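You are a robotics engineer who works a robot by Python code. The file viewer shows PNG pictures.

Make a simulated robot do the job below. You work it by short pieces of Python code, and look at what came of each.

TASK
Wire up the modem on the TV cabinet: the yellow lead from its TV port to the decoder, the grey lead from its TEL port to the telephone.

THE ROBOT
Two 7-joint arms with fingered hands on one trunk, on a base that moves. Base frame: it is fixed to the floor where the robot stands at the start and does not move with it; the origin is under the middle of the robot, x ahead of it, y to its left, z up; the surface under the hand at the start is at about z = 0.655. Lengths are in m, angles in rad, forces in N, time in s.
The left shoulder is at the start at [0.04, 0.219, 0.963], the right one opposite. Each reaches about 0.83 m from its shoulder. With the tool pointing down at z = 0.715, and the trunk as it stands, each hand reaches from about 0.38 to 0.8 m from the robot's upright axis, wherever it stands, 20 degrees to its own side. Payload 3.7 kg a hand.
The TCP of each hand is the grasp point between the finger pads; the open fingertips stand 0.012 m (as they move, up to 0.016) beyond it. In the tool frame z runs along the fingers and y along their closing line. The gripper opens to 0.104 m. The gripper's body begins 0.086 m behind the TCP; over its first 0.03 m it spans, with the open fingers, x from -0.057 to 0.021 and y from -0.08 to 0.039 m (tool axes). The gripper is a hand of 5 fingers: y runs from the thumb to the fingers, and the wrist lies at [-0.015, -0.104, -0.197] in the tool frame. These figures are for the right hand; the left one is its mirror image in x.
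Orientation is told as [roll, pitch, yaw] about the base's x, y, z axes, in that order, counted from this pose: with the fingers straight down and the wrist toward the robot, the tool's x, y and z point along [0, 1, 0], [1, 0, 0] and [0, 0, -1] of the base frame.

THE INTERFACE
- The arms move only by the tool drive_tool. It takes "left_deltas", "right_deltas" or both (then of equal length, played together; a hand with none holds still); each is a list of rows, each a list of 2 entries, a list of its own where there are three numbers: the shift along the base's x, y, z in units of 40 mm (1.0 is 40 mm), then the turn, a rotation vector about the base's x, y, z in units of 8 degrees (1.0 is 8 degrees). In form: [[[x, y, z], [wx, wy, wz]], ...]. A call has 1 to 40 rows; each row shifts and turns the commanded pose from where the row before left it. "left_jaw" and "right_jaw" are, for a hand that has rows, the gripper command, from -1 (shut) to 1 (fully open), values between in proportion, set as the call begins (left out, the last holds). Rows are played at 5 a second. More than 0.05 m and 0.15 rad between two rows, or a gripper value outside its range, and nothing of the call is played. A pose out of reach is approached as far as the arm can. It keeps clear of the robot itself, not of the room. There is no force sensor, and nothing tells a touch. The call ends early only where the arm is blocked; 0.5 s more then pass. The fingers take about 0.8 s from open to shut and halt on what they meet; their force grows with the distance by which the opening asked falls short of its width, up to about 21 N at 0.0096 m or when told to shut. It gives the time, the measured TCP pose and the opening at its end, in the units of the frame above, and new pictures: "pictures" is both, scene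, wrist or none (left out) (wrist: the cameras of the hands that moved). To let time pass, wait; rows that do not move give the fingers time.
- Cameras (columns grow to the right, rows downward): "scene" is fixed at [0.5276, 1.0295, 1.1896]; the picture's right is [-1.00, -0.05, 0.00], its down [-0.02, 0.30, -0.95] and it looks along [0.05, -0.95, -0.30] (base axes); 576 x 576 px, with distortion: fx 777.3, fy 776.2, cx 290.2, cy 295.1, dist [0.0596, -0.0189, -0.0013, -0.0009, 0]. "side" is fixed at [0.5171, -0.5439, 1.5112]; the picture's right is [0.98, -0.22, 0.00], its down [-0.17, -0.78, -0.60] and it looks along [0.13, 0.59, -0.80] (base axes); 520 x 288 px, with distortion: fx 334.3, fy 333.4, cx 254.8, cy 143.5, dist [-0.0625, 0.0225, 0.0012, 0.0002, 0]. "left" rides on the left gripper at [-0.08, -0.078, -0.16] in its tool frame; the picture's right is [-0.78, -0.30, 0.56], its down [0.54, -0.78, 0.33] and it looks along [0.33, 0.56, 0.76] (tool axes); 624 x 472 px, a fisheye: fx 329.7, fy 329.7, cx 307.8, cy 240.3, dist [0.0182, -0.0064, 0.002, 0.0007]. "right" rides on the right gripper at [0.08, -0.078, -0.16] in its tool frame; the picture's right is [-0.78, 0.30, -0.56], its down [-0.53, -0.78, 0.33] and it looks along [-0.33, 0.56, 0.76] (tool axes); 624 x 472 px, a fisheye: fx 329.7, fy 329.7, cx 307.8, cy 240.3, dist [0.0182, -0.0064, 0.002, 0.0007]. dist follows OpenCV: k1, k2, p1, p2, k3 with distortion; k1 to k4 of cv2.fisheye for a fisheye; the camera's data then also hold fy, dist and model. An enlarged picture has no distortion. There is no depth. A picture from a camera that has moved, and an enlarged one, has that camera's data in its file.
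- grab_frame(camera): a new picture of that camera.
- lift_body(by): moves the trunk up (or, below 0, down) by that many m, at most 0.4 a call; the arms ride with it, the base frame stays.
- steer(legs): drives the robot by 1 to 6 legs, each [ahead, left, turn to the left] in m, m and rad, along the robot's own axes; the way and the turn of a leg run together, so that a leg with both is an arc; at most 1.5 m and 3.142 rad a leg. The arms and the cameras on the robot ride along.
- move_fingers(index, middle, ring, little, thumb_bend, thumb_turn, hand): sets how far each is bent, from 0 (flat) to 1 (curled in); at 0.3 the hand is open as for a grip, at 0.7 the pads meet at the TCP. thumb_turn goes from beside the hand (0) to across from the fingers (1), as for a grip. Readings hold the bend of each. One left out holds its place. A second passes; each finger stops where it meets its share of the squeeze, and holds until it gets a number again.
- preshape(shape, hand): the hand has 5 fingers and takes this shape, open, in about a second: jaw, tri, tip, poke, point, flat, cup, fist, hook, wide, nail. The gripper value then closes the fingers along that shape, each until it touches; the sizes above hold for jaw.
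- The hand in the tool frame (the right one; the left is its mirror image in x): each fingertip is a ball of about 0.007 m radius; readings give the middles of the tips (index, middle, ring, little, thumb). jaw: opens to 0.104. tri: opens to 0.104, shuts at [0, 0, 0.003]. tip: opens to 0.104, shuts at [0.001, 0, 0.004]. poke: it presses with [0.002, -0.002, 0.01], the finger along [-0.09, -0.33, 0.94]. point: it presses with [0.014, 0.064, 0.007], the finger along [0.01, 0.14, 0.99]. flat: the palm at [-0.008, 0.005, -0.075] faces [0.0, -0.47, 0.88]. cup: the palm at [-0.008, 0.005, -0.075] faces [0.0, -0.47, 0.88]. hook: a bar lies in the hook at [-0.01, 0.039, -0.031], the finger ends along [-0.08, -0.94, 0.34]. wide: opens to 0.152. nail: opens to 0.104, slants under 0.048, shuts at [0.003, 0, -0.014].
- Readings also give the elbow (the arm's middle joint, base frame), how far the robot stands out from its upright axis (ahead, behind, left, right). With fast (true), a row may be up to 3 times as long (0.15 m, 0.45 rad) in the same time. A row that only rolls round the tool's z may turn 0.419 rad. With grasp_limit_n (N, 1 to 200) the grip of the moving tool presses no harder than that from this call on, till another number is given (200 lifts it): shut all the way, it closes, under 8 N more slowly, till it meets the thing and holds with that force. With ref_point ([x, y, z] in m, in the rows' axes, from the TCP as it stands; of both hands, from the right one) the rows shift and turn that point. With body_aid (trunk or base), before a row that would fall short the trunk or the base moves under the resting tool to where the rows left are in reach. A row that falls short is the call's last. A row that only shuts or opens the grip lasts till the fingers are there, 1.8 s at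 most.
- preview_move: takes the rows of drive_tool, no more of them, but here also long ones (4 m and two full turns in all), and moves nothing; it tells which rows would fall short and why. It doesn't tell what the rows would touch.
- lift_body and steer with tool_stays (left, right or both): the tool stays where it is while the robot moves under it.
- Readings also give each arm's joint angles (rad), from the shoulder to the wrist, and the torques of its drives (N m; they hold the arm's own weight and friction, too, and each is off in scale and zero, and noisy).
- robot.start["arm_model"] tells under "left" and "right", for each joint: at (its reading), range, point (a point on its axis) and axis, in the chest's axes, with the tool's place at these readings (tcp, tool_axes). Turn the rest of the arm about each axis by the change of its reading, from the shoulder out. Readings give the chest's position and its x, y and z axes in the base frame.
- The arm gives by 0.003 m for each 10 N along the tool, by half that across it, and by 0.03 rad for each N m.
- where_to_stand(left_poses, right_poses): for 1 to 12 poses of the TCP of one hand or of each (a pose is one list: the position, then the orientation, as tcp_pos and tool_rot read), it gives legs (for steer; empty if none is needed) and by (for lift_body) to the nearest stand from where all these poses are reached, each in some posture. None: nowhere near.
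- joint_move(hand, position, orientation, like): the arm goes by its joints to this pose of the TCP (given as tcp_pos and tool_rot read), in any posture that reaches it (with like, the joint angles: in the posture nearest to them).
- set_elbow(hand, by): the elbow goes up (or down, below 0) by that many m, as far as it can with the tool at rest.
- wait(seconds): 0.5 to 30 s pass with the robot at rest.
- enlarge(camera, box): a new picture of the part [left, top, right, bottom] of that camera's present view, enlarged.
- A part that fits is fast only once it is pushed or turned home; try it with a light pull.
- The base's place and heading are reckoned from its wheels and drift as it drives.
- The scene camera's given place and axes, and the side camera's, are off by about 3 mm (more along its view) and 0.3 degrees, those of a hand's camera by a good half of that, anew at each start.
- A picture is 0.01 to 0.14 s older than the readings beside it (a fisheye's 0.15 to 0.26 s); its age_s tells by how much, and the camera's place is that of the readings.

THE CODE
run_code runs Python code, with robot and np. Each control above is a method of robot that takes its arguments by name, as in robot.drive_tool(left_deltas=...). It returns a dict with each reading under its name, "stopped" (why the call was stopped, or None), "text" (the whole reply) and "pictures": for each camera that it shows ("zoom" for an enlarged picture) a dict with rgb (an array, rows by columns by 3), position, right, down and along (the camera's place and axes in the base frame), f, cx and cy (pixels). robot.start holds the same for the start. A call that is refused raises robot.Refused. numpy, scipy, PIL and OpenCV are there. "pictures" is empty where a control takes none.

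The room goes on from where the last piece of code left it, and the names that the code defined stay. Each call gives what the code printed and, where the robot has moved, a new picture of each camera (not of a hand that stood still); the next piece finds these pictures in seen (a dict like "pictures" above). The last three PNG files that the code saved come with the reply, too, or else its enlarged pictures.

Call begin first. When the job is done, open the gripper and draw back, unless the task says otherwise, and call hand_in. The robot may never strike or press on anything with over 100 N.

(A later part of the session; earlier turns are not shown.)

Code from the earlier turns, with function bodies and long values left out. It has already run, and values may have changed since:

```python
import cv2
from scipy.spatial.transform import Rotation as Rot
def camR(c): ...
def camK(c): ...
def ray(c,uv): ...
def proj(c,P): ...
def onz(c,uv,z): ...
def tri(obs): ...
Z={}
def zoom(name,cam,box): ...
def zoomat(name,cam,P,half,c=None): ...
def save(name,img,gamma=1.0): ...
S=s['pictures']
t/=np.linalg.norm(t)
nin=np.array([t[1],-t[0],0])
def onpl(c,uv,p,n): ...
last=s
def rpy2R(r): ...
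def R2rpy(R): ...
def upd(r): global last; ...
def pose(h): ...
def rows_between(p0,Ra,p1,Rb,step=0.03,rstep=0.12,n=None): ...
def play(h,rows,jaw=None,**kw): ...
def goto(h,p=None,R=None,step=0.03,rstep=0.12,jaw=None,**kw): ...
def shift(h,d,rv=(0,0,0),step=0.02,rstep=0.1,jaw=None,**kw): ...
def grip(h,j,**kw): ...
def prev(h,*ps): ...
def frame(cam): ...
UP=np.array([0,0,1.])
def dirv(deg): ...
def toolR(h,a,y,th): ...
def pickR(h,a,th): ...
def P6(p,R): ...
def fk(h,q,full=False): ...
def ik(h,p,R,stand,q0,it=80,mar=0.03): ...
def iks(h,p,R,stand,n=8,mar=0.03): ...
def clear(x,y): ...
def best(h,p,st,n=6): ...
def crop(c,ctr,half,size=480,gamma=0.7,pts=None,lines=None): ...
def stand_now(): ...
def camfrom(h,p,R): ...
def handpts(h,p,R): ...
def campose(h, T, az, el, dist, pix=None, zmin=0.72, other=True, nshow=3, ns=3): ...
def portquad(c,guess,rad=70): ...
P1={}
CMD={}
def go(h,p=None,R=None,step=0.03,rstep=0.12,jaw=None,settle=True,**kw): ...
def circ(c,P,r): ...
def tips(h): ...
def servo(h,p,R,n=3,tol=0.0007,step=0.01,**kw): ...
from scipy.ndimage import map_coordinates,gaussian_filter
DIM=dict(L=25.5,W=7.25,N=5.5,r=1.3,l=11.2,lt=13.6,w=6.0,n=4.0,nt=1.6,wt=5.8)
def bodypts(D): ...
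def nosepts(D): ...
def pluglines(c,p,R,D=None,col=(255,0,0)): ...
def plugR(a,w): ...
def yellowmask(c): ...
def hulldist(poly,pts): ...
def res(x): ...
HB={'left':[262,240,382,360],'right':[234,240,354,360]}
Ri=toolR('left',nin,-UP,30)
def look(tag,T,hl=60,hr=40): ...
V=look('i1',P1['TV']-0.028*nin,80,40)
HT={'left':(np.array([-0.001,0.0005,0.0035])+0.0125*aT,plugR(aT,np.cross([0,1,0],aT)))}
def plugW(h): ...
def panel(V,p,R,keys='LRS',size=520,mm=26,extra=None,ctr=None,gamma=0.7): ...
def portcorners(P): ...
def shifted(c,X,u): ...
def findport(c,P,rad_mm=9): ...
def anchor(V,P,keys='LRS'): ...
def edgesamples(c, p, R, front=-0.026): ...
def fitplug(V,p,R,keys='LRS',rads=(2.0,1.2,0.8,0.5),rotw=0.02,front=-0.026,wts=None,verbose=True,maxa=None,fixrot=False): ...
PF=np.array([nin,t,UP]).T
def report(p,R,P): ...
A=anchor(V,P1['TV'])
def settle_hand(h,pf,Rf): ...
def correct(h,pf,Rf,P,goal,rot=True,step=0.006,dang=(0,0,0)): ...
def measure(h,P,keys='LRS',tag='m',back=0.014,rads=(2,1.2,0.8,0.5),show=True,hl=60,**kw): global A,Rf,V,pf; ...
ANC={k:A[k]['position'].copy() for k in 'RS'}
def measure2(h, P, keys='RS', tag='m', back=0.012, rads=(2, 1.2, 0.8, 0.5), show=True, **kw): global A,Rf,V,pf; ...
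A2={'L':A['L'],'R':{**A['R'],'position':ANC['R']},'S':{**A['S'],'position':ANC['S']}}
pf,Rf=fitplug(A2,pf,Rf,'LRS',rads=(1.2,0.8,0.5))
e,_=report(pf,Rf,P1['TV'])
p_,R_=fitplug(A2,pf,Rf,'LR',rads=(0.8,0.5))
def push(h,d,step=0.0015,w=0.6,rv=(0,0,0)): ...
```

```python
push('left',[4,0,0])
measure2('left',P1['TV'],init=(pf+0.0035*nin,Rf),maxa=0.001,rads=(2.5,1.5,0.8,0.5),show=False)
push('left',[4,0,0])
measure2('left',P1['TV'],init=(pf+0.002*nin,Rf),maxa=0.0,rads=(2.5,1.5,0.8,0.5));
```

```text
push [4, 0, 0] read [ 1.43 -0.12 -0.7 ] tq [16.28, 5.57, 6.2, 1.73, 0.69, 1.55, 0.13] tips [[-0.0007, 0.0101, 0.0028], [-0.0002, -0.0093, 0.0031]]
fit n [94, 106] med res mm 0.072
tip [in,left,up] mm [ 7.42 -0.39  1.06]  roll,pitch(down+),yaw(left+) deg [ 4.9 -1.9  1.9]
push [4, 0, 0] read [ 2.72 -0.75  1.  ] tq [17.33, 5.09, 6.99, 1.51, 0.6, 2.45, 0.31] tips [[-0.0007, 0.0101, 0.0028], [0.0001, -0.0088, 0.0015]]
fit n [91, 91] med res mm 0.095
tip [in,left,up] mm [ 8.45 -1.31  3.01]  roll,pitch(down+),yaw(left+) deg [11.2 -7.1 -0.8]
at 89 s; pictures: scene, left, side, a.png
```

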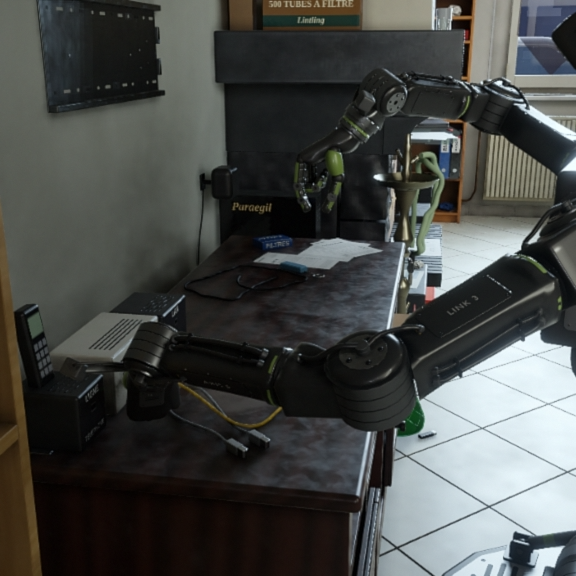

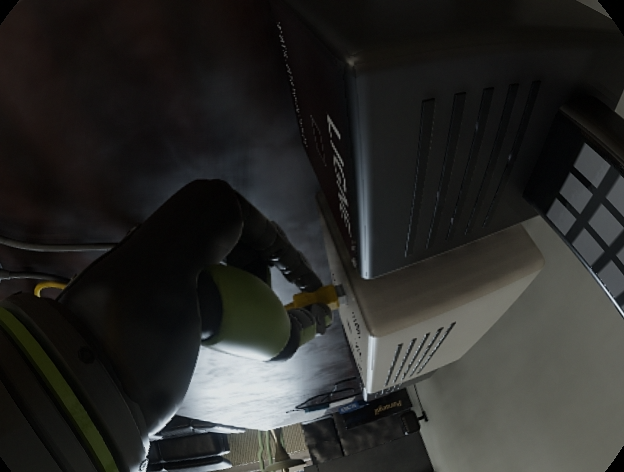

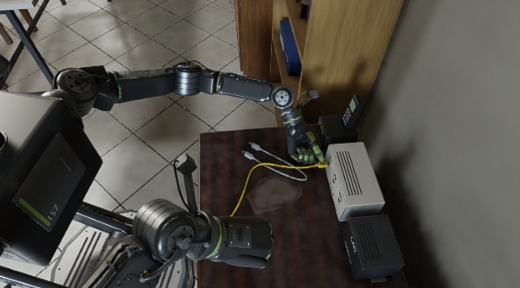

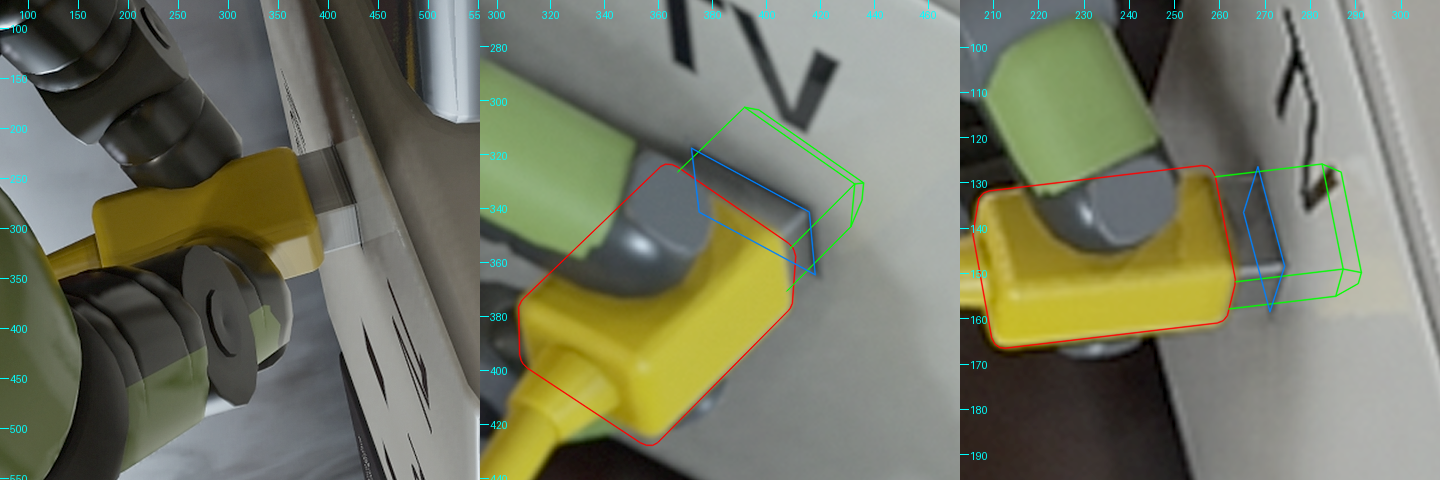

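```python
def force(h,tq0,tq=None):
    q=last[h+'_joint angles'];P,RR,pts,axs=fk(h,q,True);C=np.array(last['chest axes']).T
    J=np.cross(axs,P-pts)@C.T@PF;d=np.array(last[h+'_joint torques'] if tq is None else tq)-tq0
    w=1/np.array([0.8,0.6,0.5,0.5,0.15,0.15,0.08])
    return np.linalg.lstsq(J*w[:,None],d*w,rcond=None)[0].round(1)
TQ0=np.array([14.0,5.95,5.4,1.9,0.62,0.47,0.08])
print('F',force('left',TQ0),'rot vs Ri',np.degrees(PF.T@Rot.from_matrix(pose('left')[1]@Ri.T).as_rotvec()).round(1))
def depthfit(h,P,keys='RS',guess=None):
    global A
    A={}
    for k in keys:
        cam={'L':'left','R':'right','S':'side','C':'scene'}[k]
        A[k]={**zoomat('d'+k,cam,P-0.012*nin,{'S':24,'C':48}.get(k,40),S[cam] if k in 'SC' else None),'position':ANC[k]}
    out=[]
    for k in keys:
        c=A[k];m=cv2.GaussianBlur(np.sqrt(c['rgb'].astype(np.float32)),(0,0),1.0);best=[]
        for d in np.arange(4,15,0.1):
            p=P+nin*(d-DIM['lt'])/1000;E=edgesamples(c,p,PF) if not best or len(best)%20==0 else E
            M=np.array([e[0] for e in E if e[2]==0 and abs(e[1][0])<0.5]);u=proj(c,p+M@PF.T);du=proj(c,p+(M+[0.0004,0,0])@PF.T)-u
            f=lambda U:np.stack([map_coordinates(m[...,ch],[U[:,1],U[:,0]],order=1) for ch in range(3)],-1)
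            best.append((np.linalg.norm(f(u+du)-f(u-du),axis=1).mean(),d))
        out.append(round(max(best)[1],1))
    return out
ims=[]
for i in range(2):
    push('left',[2,0,0],step=0.001);print('F',force('left',TQ0),'depth',depthfit('left',P1['TV']))
    ims.append(crop(zoom('own','left',HB['left']),(312,312),200,440))
ims.append(crop(A['S'],proj(A['S'],P1['TV']-0.012*nin),55,440))
save('a',np.hstack(ims))
```

```text
F [11.  -3.4  0.1] rot vs Ri [ 1.5  1.7 -3.6]
push [2, 0, 0] read [2.66 1.25 0.3 ] tq [17.26, 5.33, 6.75, 1.36, 0.69, 1.98, 0.31] tips [[-0.0007, 0.0101, 0.0028], [0.0001, -0.009, 0.0026]]
F [ 8.3 -2.3  0.6] depth [np.float64(12.3), np.float64(12.9)]
push [2, 0, 0] read [ 1.56  0.41 -0.9 ] tq [16.91, 5.88, 6.18, 1.4, 0.49, 2.39, 0.37] tips [[-0.0007, 0.0101, 0.0028], [0.0001, -0.009, 0.0026]]
F [10.8 -2.5 -0.6] depth [np.float64(13.9), np.float64(13.5)]
at 92 s; pictures: scene, left, side, a.png
```

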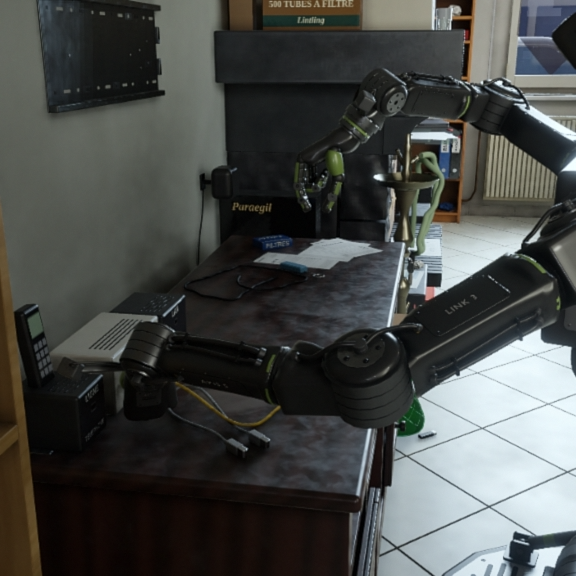

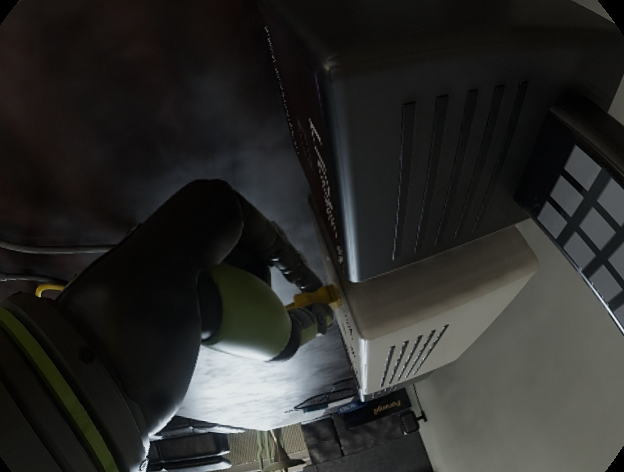

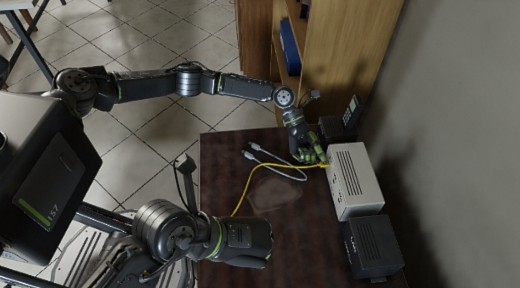

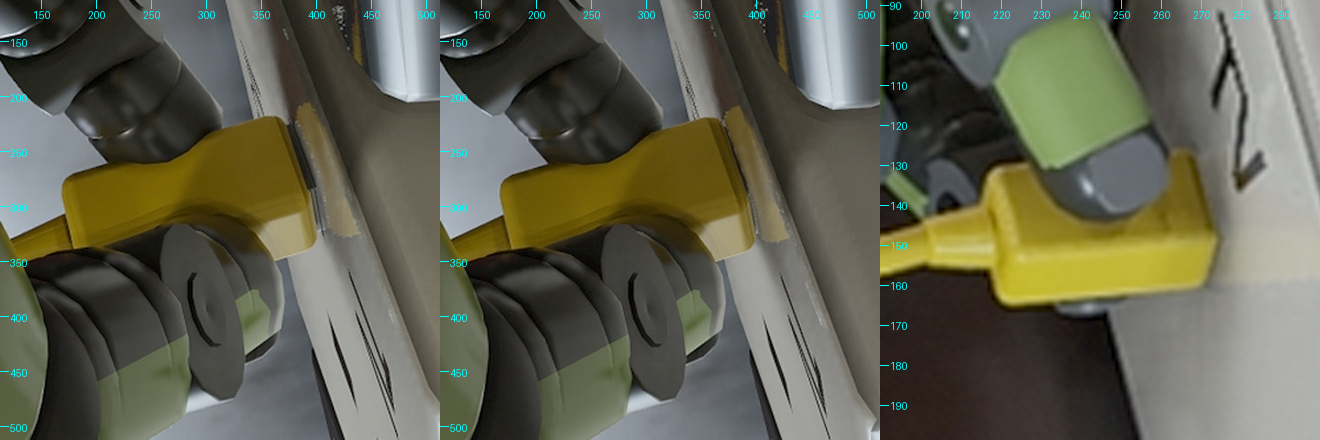

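```python
ims=[]
for d in (2,-5,-4,-2.5):
    push('left',[d,0,0],step=0.001);print('F',force('left',TQ0),'depth',depthfit('left',P1['TV']))
    ims.append(crop(zoom('own','left',HB['left']),(340,290),140,380))
save('a',np.hstack(ims))
```

```text
push [2, 0, 0] read [ 0.31 -0.06  0.  ] tq [17.45, 5.68, 6.83, 0.42, 0.37, 2.77, 0.37] tips [[-0.0008, 0.01, 0.0029], [0.0001, -0.009, 0.0026]]
F [13.1 -2.5 -0.9] depth [np.float64(14.1), np.float64(13.6)]
push [-5, 0, 0] read [-0.81 -0.    0.2 ] tq [16.47, 5.78, 6.01, 1.46, 0.53, 1.8, 0.23] tips [[-0.0008, 0.01, 0.0029], [-0.0019, -0.0092, 0.0029]]
F [ 7.4 -1.8 -0.2] depth [np.float64(13.4), np.float64(13.6)]
push [-4, 0, 0] read [-2.41 -1.63  1.6 ] tq [14.57, 4.32, 5.09, 3.14, 0.96, 0.0, 0.01] tips [[-0.0008, 0.01, 0.0029], [-0.0018, -0.0106, 0.0035]]
F [-2.2 -2.1  0.6] depth [np.float64(13.7), np.float64(13.7)]
push [-2.5, 0, 0] read [-1.28  0.54  0.7 ] tq [12.46, 4.48, 4.1, 3.19, 0.97, -0.84, -0.14] tips [[-0.0006, 0.0091, 0.0034], [-0.0033, -0.01, 0.003]]
F [-6.7 -1.  -0. ] depth [np.float64(14.0), np.float64(13.5)]
at 98 s; pictures: scene, left, side, a.png
```

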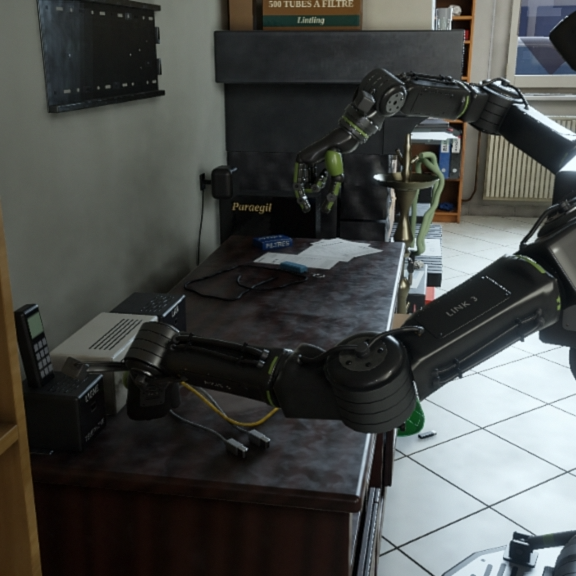

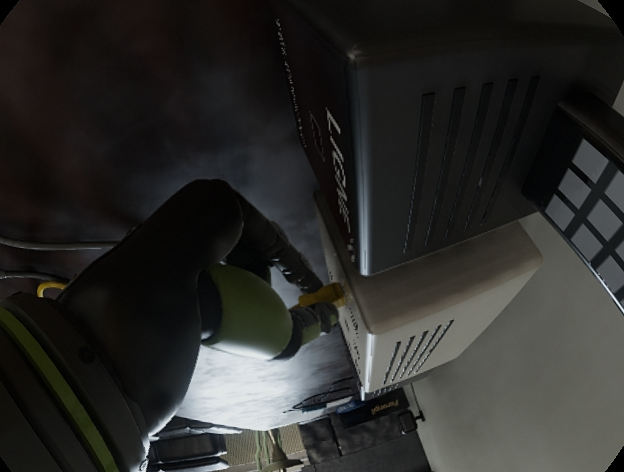

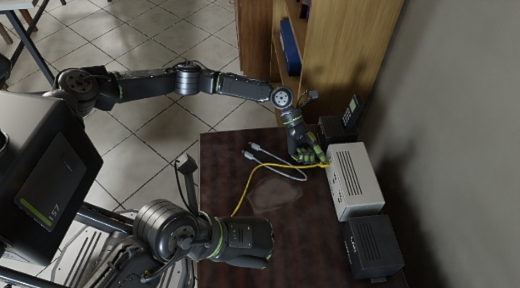

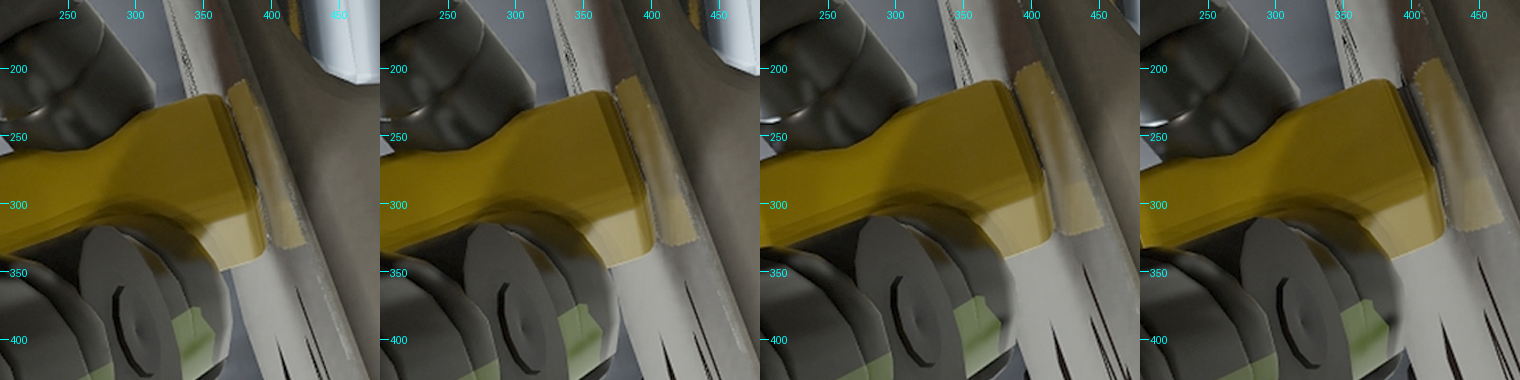

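```python
push('left',[9.5,0,0],step=0.0015);print('F',force('left',TQ0))
push('left',[-4,0,0],step=0.0015);print('F',force('left',TQ0))
im0=crop(zoom('own','left',HB['left']),(312,312),240,440)
grip('left',-0.57);upd(robot.wait(seconds=0.5))
im1=crop(zoom('own','left',HB['left']),(312,312),240,440)
p,R=pose('left');CMD['left']=(p,R)
go('left',p+0.022*t-0.008*nin,R,step=0.005)
im2=crop(zoom('own','left',HB['left']),(312,312),300,440)
save('a',np.hstack([im0,im1,im2]));print(depthfit('left',P1['TV']));save('b',A['S'],0.7)
```

```text
push [9.5, 0, 0] read [ 3.26 -0.28 -2.6 ] tq [16.69, 5.06, 6.16, 1.66, 0.54, 1.88, 0.29] tips [[-0.0009, 0.0098, 0.0027], [0.0008, -0.0095, 0.0034]]
F [ 8.4 -2.9 -0.6]
push [-4, 0, 0] read [-0.59 -0.08  0.  ] tq [15.46, 5.24, 5.91, 2.55, 0.73, 1.08, 0.13] tips [[-0.0009, 0.0098, 0.0027], [0.0002, -0.0099, 0.0033]]
F [ 3.2 -1.9  0.5]
left width 0.0228 bend [0.61, 0.96, 0.96, 0.97, 0.61, 1.0] 
 tips [[-0.0002, 0.0173, 0.0048], [0.0079, -0.0038, -0.0504], [0.025, -0.0067, -0.0579], [0.0367, -0.007, -0.0628], [0.0008, -0.02, 0.0029]]
left at [ 0.8278 -0.0402  0.7084] err mm [-0.   0.2  0.5] deg [0.   0.   0.23] w 0.0218
[np.float64(14.7), np.float64(13.7)]
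at 105 s; pictures: scene, left, side, a.png, b.png
```

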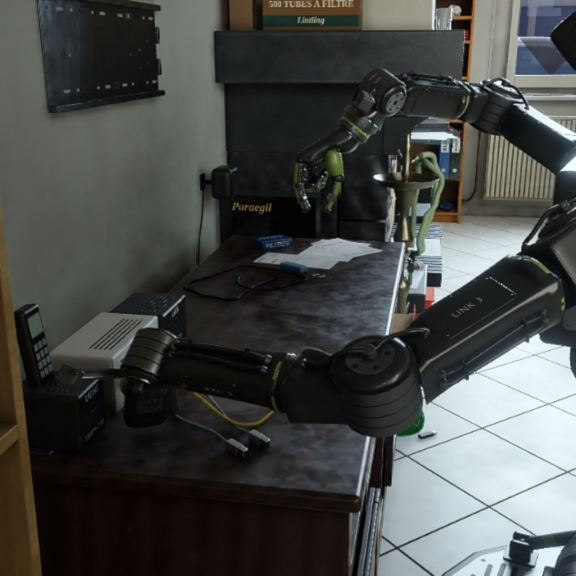

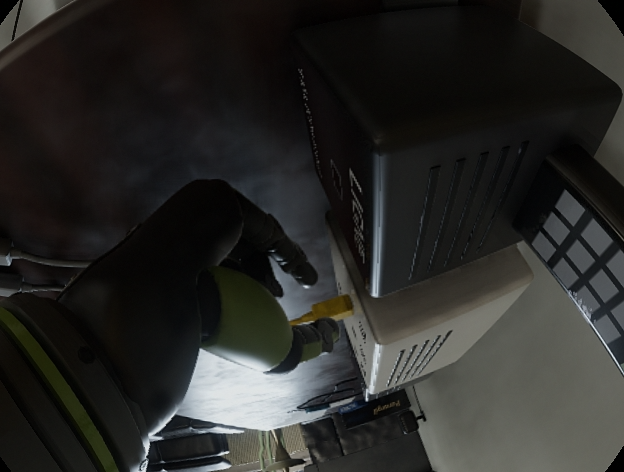

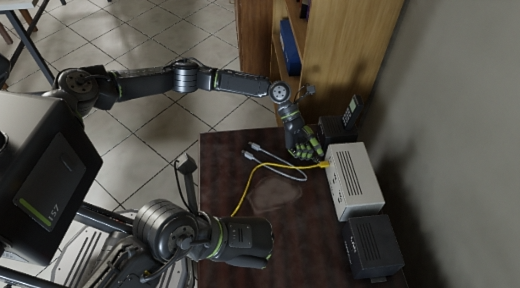

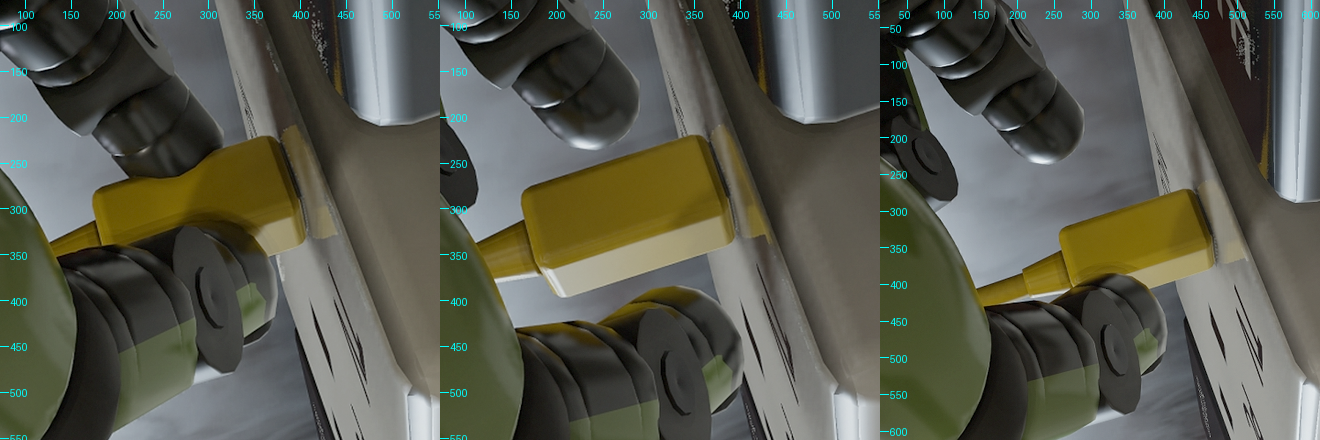

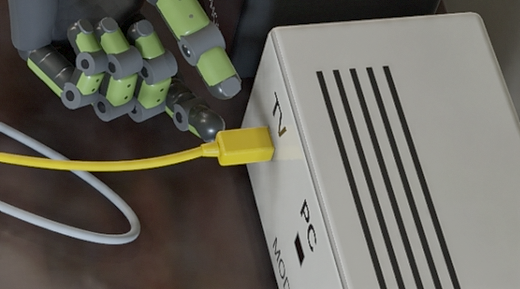

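```python
p,R=CMD['left']
go('left',p+0.008*t-0.015*nin+[0,0,0.01],R,step=0.006,settle=False)
go('left',p+0.008*t-0.07*nin+[0,0,0.11],R,step=0.015)
pr0=np.array([0.42,-0.50,0.96]);Rr0=rpy2R([0,0,-0.3])
tx=prev('right',(pr0,Rr0));print(tx[:200])
if tx.startswith('every'): go('right',pr0,Rr0)
print(last['right_joint angles'])
Y2=np.array([0.538,-0.165,0.663])
save('a',zoomat('t','side',Y2,30,S['side']),0.7)
save('b',zoomat('t2','scene',Y2,48,S['scene']),0.7)
```

```text
left at [ 0.8128 -0.0293  0.718 ] err mm [-1.2  1.3  0.1] deg [0.05 0.03 0.11] w 0.0218
left at [ 0.7584 -0.0234  0.8177] err mm [-1.   0.1 -0.2] deg [0.14 0.1  0.17] w 0.0218
every row is in reach
right fingertips at the last pose, as now bent (base frame): [[0.436, -0.504, 0.955], [0.413, -0.506, 1.006], [0.406, -0.52, 1.014], [0.401, -0.531, 1.021], [0.403, -0.493, 0.956
right at [ 0.4225 -0.5002  0.9595] err mm [ 2.5 -0.2 -0.5] deg [ 0.   -0.18  0.17] w 0.0206
[-0.747, 2.072, 1.23, 1.939, 1.628, -1.319, 0.763]
at 112 s; pictures: scene, right, left, side, a.png, b.png
```

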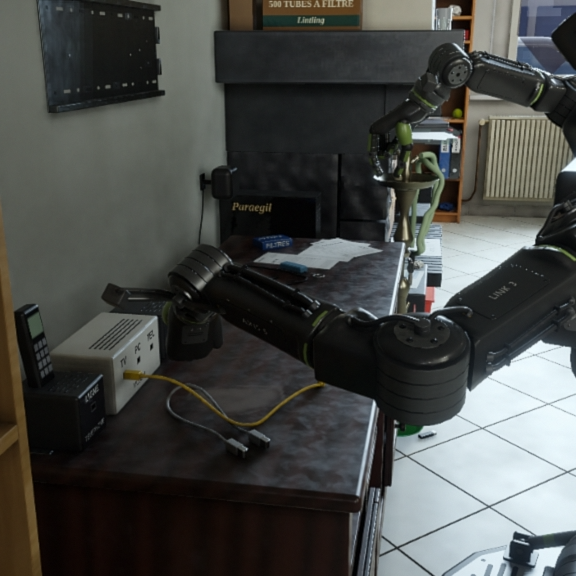

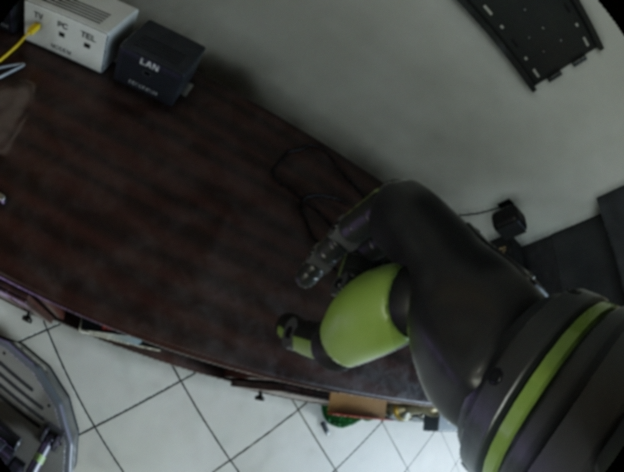

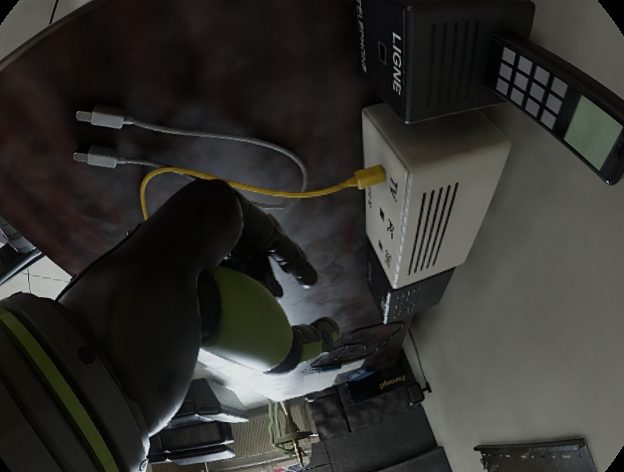

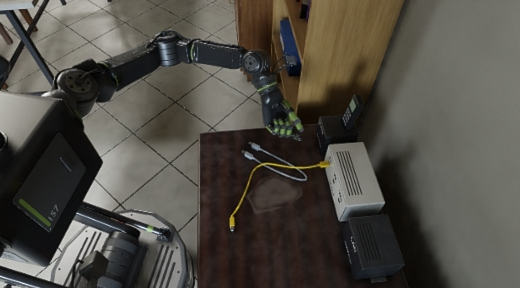

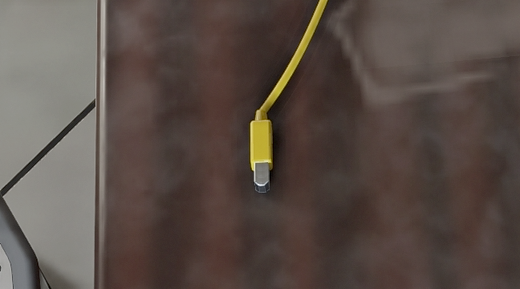

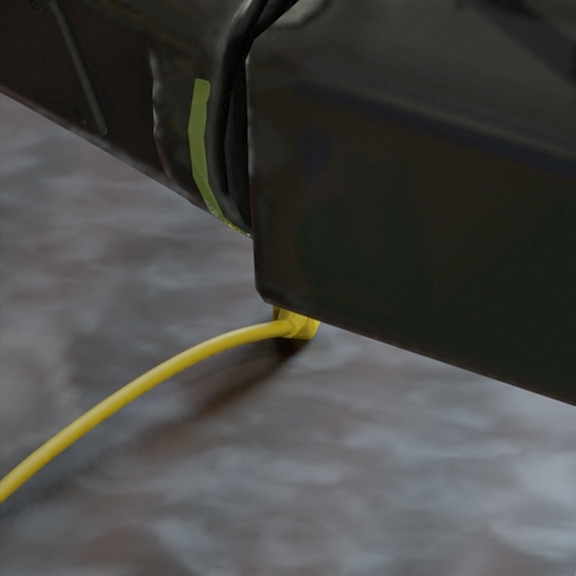

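```python
c=Z['t'];a_=onz(c,(261,122),0.671);b_=onz(c,(261,184),0.670);print(a_,b_,np.degrees(np.arctan2(*(b_-a_)[[1,0]])))
aY=dirv(-99);Rp=pickR('left',aY,30);Y2=np.array([0.541,-0.168,0.664])
tx=prev('left',(Y2+[0.06,0.03,0.14],Rp),(Y2+[0,0,0.05],Rp),(Y2,Rp));print(tx[:300])
print(prev('left',(Y2+[0.06,0.03,0.14],Rp),(Y2+[0,0,0.05],Rp),(Y2,Rp),(Y2+[0.03,0,0.08],Rp),(P1['LAN']-0.12*nin+[0,0.02,0.05],Ri),(P1['LAN']-0.005*nin,Ri))[:400])
if tx.startswith('every'):
    go('left',Y2+[0.06,0.03,0.14],Rp,step=0.02,rstep=0.1,settle=False)
    go('left',Y2+[0,0.05,0.06],Rp,step=0.02);Z['k1']=zoomat('t','left',Y2,55)
    go('left',Y2+[0,0,0.03],Rp,step=0.02);Z['k2']=zoomat('t','left',Y2,55)
    print(last['left_joint angles'],last['left_elbow'])
    save('a',np.hstack([crop(Z[k],(312,312),312,560,lines=pluglines(Z[k],Y2+0.0125*aY,plugR(aY,UP))) for k in('k1','k2')]))
```

```text
[ 0.5406 -0.1553  0.671 ] [ 0.5341 -0.1913  0.67  ] -100.25342848803486
every row is in reach
left fingertips at the last pose, as now bent (base frame): [[0.56, -0.172, 0.66], [0.543, -0.135, 0.7], [0.543, -0.117, 0.7], [0.544, -0.103, 0.699], [0.523, -0.165, 0.661]]
every row is in reach
left fingertips at the last pose, as now bent (base frame): [[0.811, -0.318, 0.689], [0.783, -0.274, 0.711], [0.765, -0.272, 0.714], [0.751, -0.271, 0.715], [0.811, -0.317, 0.726]]
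left at [ 0.6009 -0.1366  0.8028] err mm [-0.1  1.4 -1.2] deg [-0.06  0.47  0.06] w 0.0218
left at [ 0.5407 -0.1181  0.7237] err mm [-0.3 -0.1 -0.3] deg [-0.16  0.26  0.  ] w 0.0218
left at [ 0.5411 -0.1699  0.6943] err mm [ 0.1 -1.9  0.3] deg [-0.01  0.06  0.  ] w 0.0218
[0.923, 0.888, -1.251, 2.271, 0.459, -1.215, 1.815] [0.4742, 0.2515, 0.8375]
at 121 s; pictures: scene, left, side, a.png
```

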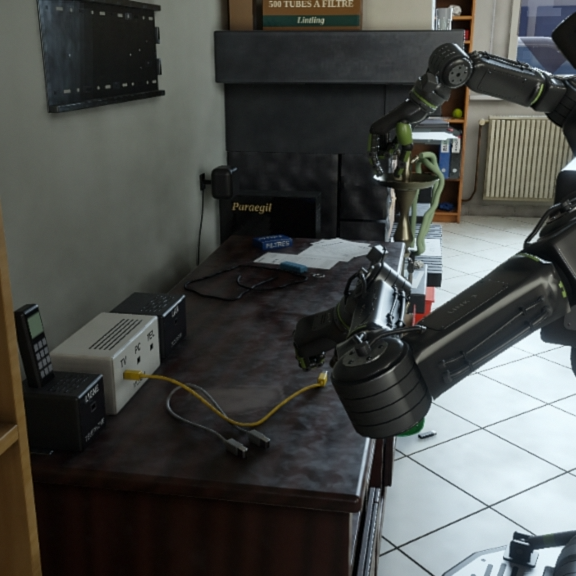

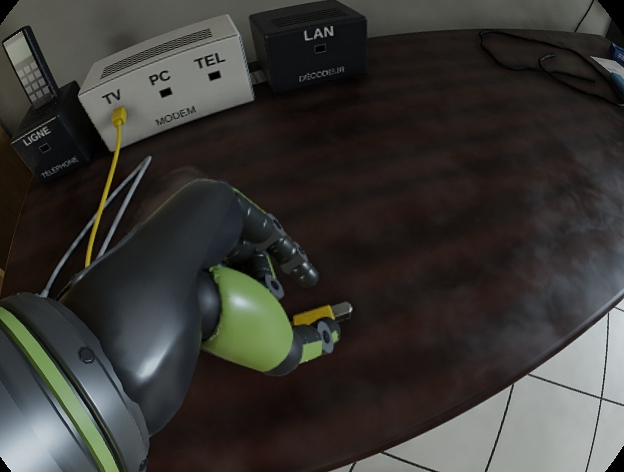

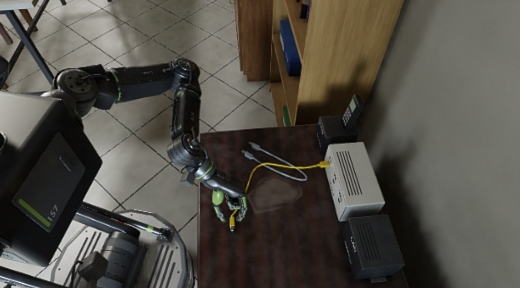

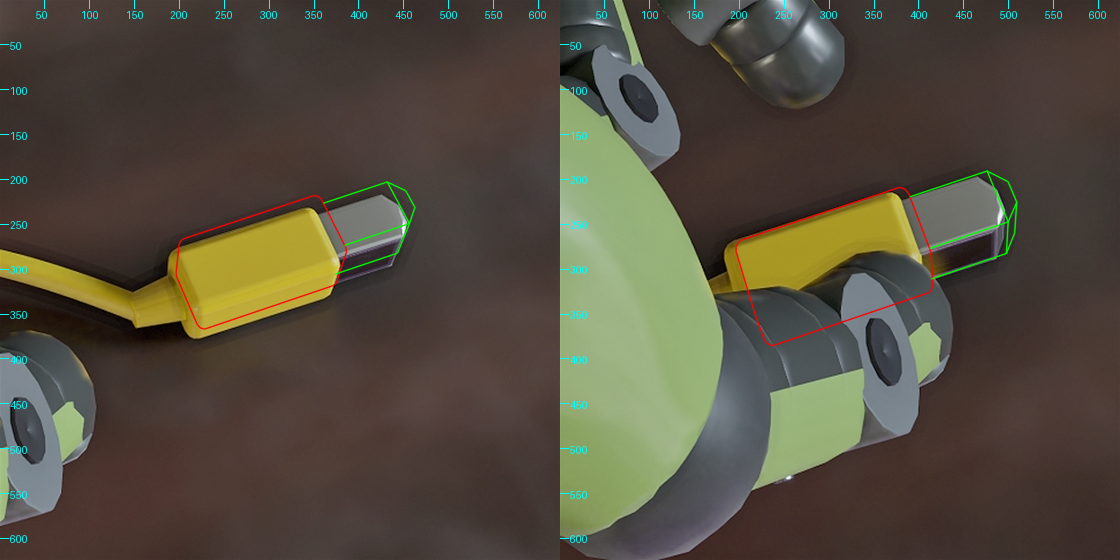

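```python
po,Rh=HT['left'];print('last pinch in plug frame mm',Rh.T@(np.array([-0.001,0.0005,0.0032])-po)*1000)
def fittable(c,p,R,z=0.6645,**kw):
    p,R=fitplug({'X':c},p,R,'X',rads=(3,2,1.2,0.8,0.5),rotw=0.1,**kw);d=p-c['position'];p=c['position']+d*(z-c['position'][2])/d[2]
    print('front',p,'heading',np.degrees(np.arctan2(R[1,0],R[0,0])).round(1),'axes z',R[2].round(2));return p,R
pa,Ra_=fittable(Z['k1'],Y2+0.0125*aY,plugR(aY,UP))
pb,Rb_=fittable(Z['k2'],pa,Ra_)
aY=dirv(np.degrees(np.arctan2(Ra_[1,0],Ra_[0,0])));Rp=pickR('left',aY,30)
pin=(pa+pb)/2-0.0135*aY;pin[2]=0.666
go('left',pin-0.004*Rp[:,2]+[0,0,0.008],Rp,step=0.008)
go('left',pin-0.004*Rp[:,2],Rp,step=0.004)
Z['k3']=zoom('t','left',HB['left']);pc,Rc_=fittable(Z['k3'],pb,Ra_)
T=tips('left');print('pinch in plug frame',Rc_.T@((T[0]+T[4])/2-pc)*1000)
save('a',np.hstack([crop(Z['k3'],(312,312),312,560,lines=pluglines(Z['k3'],pc,Rc_)),crop(Z['y_v7'],(312,312),312,560)]))
```

```text
last pinch in plug frame mm [-13.4216  -3.1902  -0.6726]
fit n [198] med res mm 0.023
front [ 0.5377 -0.178   0.6645] heading -99.7 axes z [-0.01  1.   -0.01]
fit n [178] med res mm 0.066
front [ 0.539  -0.1788  0.6645] heading -99.7 axes z [-0.02  1.   -0.05]
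left at [ 0.542  -0.1633  0.6773] err mm [ 1.1 -0.2 -0.2] deg [ 0.09 -0.02  0.24] w 0.0218
left at [ 0.5418 -0.1626  0.6696] err mm [0.9 0.5 0.1] deg [ 0.03 -0.01  0.3 ] w 0.0218
fit n [222] med res mm 0.044
front [ 0.5368 -0.1762  0.6645] heading -99.3 axes z [-0.02  1.   -0.03]
pinch in plug frame [-12.1959   1.4248  -1.6769]
at 124 s; pictures: scene, left, side, a.png
```

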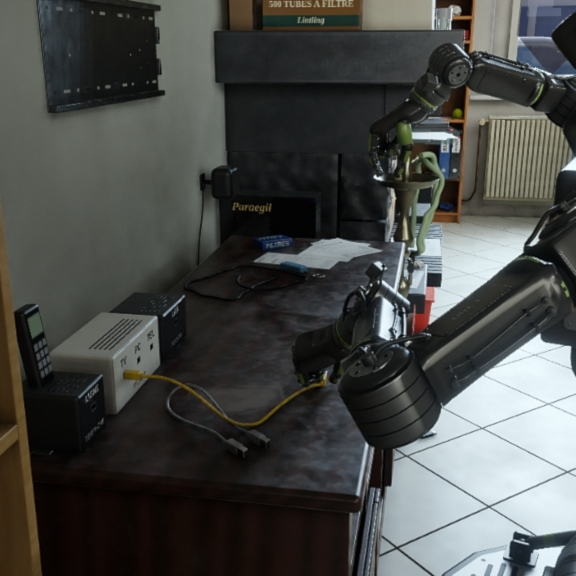

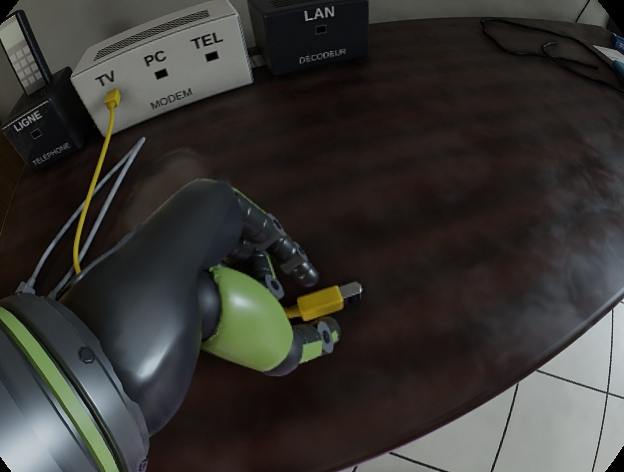

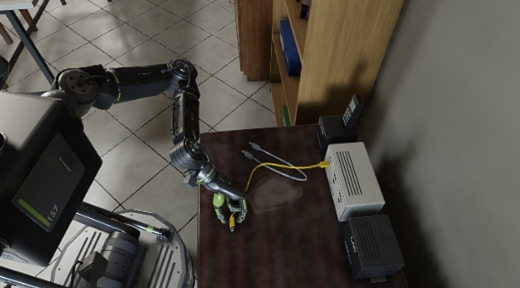

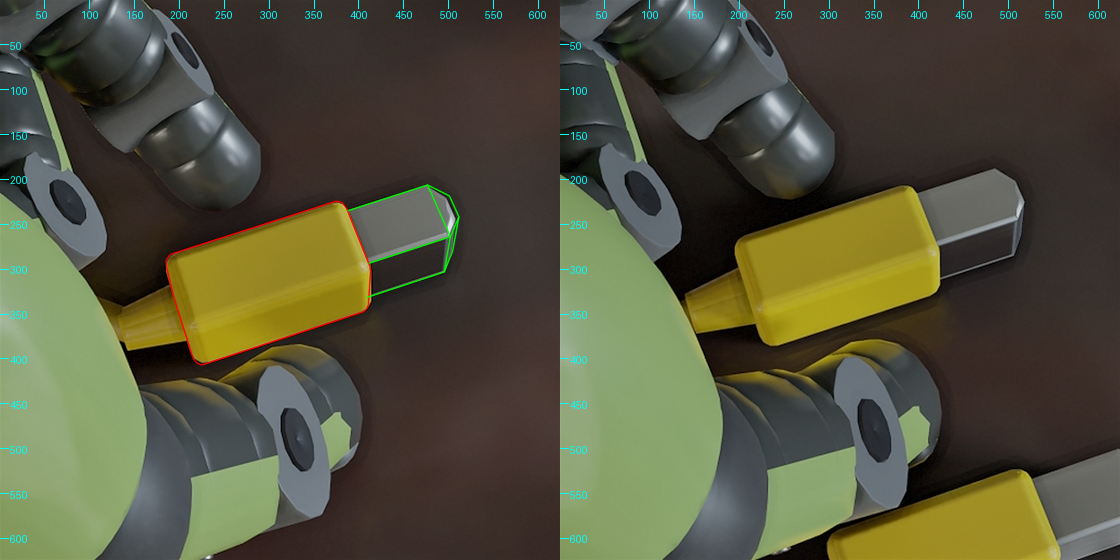

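```python
p,R=CMD['left'];go('left',p+0.0012*Rc_[:,2],R)
grip('left',-1,grasp_limit_n=7)
im0=crop(zoom('t','left',HB['left']),(330,300),220,440)
p,R=CMD['left'];go('left',p+[0,0,0.012],R,step=0.006)
grip('left',-1,grasp_limit_n=200)
im1=crop(zoom('t','left',HB['left']),(330,300),220,440)
go('left',p+[0.02,0,0.07],R,step=0.012)
Z['h4']=zoom('t','left',HB['left'])
pi_,Ri_=plugW('left');pf,Rf=fitplug({'X':Z['h4']},pi_,Ri_,'X',rads=(2.5,1.5,0.8,0.5),rotw=0.05);print((pf-pi_)*1000,np.degrees(Rot.from_matrix(Ri_.T@Rf).as_rotvec()))
save('a',np.hstack([im0,im1,crop(Z['h4'],(330,300),220,440,lines=pluglines(Z['h4'],pf,Rf))]))
```

```text
left at [ 0.541  -0.1623  0.6692] err mm [ 1.3  0.6 -0.2] deg [ 0.03 -0.01  0.18] w 0.0218
left width 0.0069 bend [0.67, 0.96, 0.98, 0.99, 0.67, 1.0] 
 tips [[-0.0009, 0.0104, 0.0039], [0.0085, -0.0027, -0.0516], [0.025, -0.0061, -0.0603], [0.0357, -0.008, -0.0662], [-0.0001, -0.0113, 0.003]]
left at [ 0.5395 -0.1629  0.6823] err mm [-0.2 -0.   0.9] deg [ 0.09 -0.02  0.3 ] w 0.0073
left width 0.0063 bend [0.67, 1.0, 1.0, 1.0, 0.68, 1.0] 
 tips [[-0.0009, 0.0104, 0.0039], [0.008, -0.0012, -0.0585], [0.025, -0.0042, -0.0655], [0.0367, -0.0067, -0.0702], [0.0007, -0.0109, 0.0032]]
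left at [ 0.5598 -0.1625  0.7403] err mm [0.1 0.4 0.9] deg [ 0.09 -0.02  0.3 ] w 0.0056
fit n [194] med res mm 0.1
[-1.4388  1.4586 -0.1958] [ 0.6905 -1.3016  4.7952]
at 131 s; pictures: scene, left, side, a.png
```

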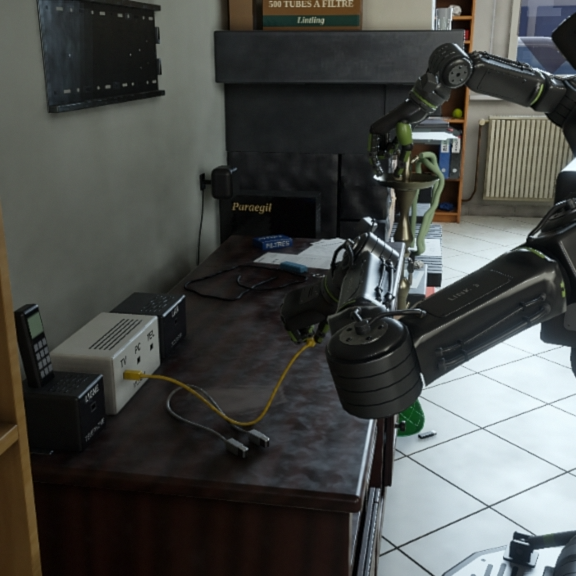

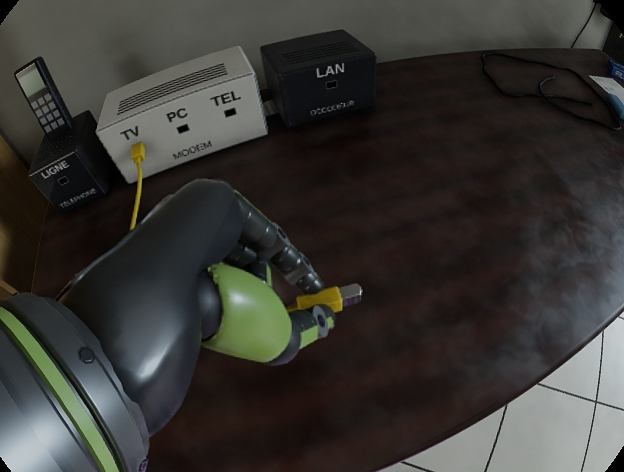

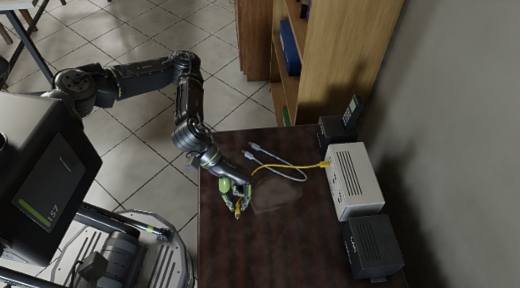

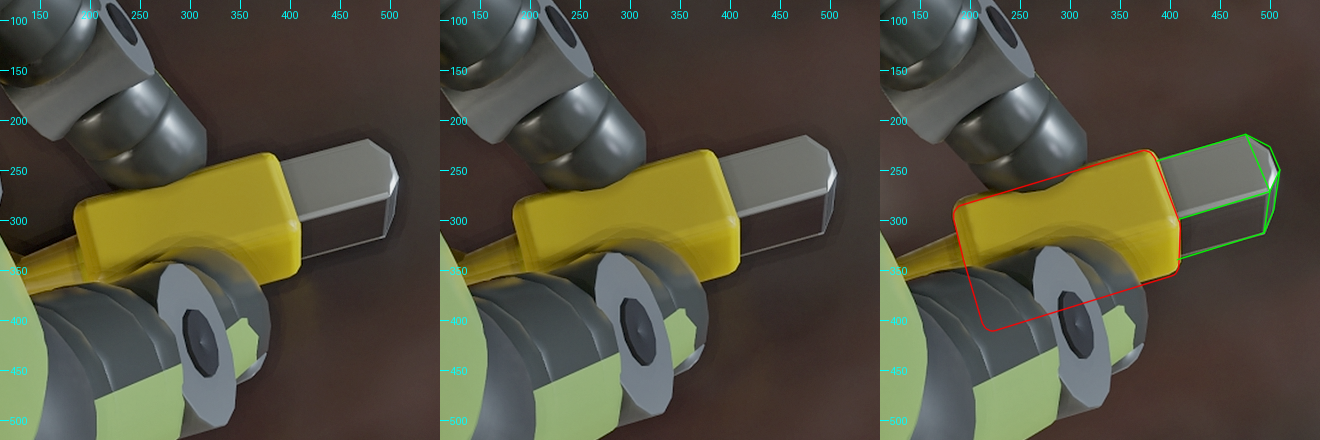

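```python
settle_hand('left',pf,Rf)
tgt=P1['LAN']-0.095*nin+[0,0,0.055]+0.015*t
tx=prev('left',(tgt,Ri),(P1['LAN']-0.005*nin,Ri));print(tx[:200])
if tx.startswith('every'): go('left',tgt,Ri,step=0.015,rstep=0.08)
print(last['left_joint angles'],last['left_elbow'])
pr1=np.array([0.58,-0.50,0.92]);Rr1=rpy2R([0.1,0,-0.2])
tx=prev('right',(pr1,Rr1));print(tx[:200])
if tx.startswith('every'): go('right',pr1,Rr1,step=0.02)
print(last['right_joint angles'])
```

```text
every row is in reach
left fingertips at the last pose, as now bent (base frame): [[0.812, -0.32, 0.697], [0.779, -0.265, 0.709], [0.761, -0.266, 0.711], [0.748, -0.266, 0.713], [0.81, -0.32, 0.717]]
left at [ 0.7216 -0.2898  0.7609] err mm [ 0.2 -0.5 -1.5] deg [ 0.05  0.27 -0.03] w 0.0055
[0.794, 0.367, -0.609, 1.499, 0.908, -1.068, 2.944] [0.4682, 0.1106, 0.7634]
every row is in reach
right fingertips at the last pose, as now bent (base frame): [[0.596, -0.501, 0.917], [0.572, -0.511, 0.967], [0.566, -0.526, 0.973], [0.563, -0.538, 0.979], [0.561, -0.494, 0.91
right at [ 0.5805 -0.5013  0.9193] err mm [ 0.5 -1.3 -0.7] deg [-0.19 -0.08 -0.52] w 0.0206
[-1.031, 2.45, 1.199, 1.388, 1.752, -1.014, 0.525]
at 141 s; pictures: scene, right, left, side
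```

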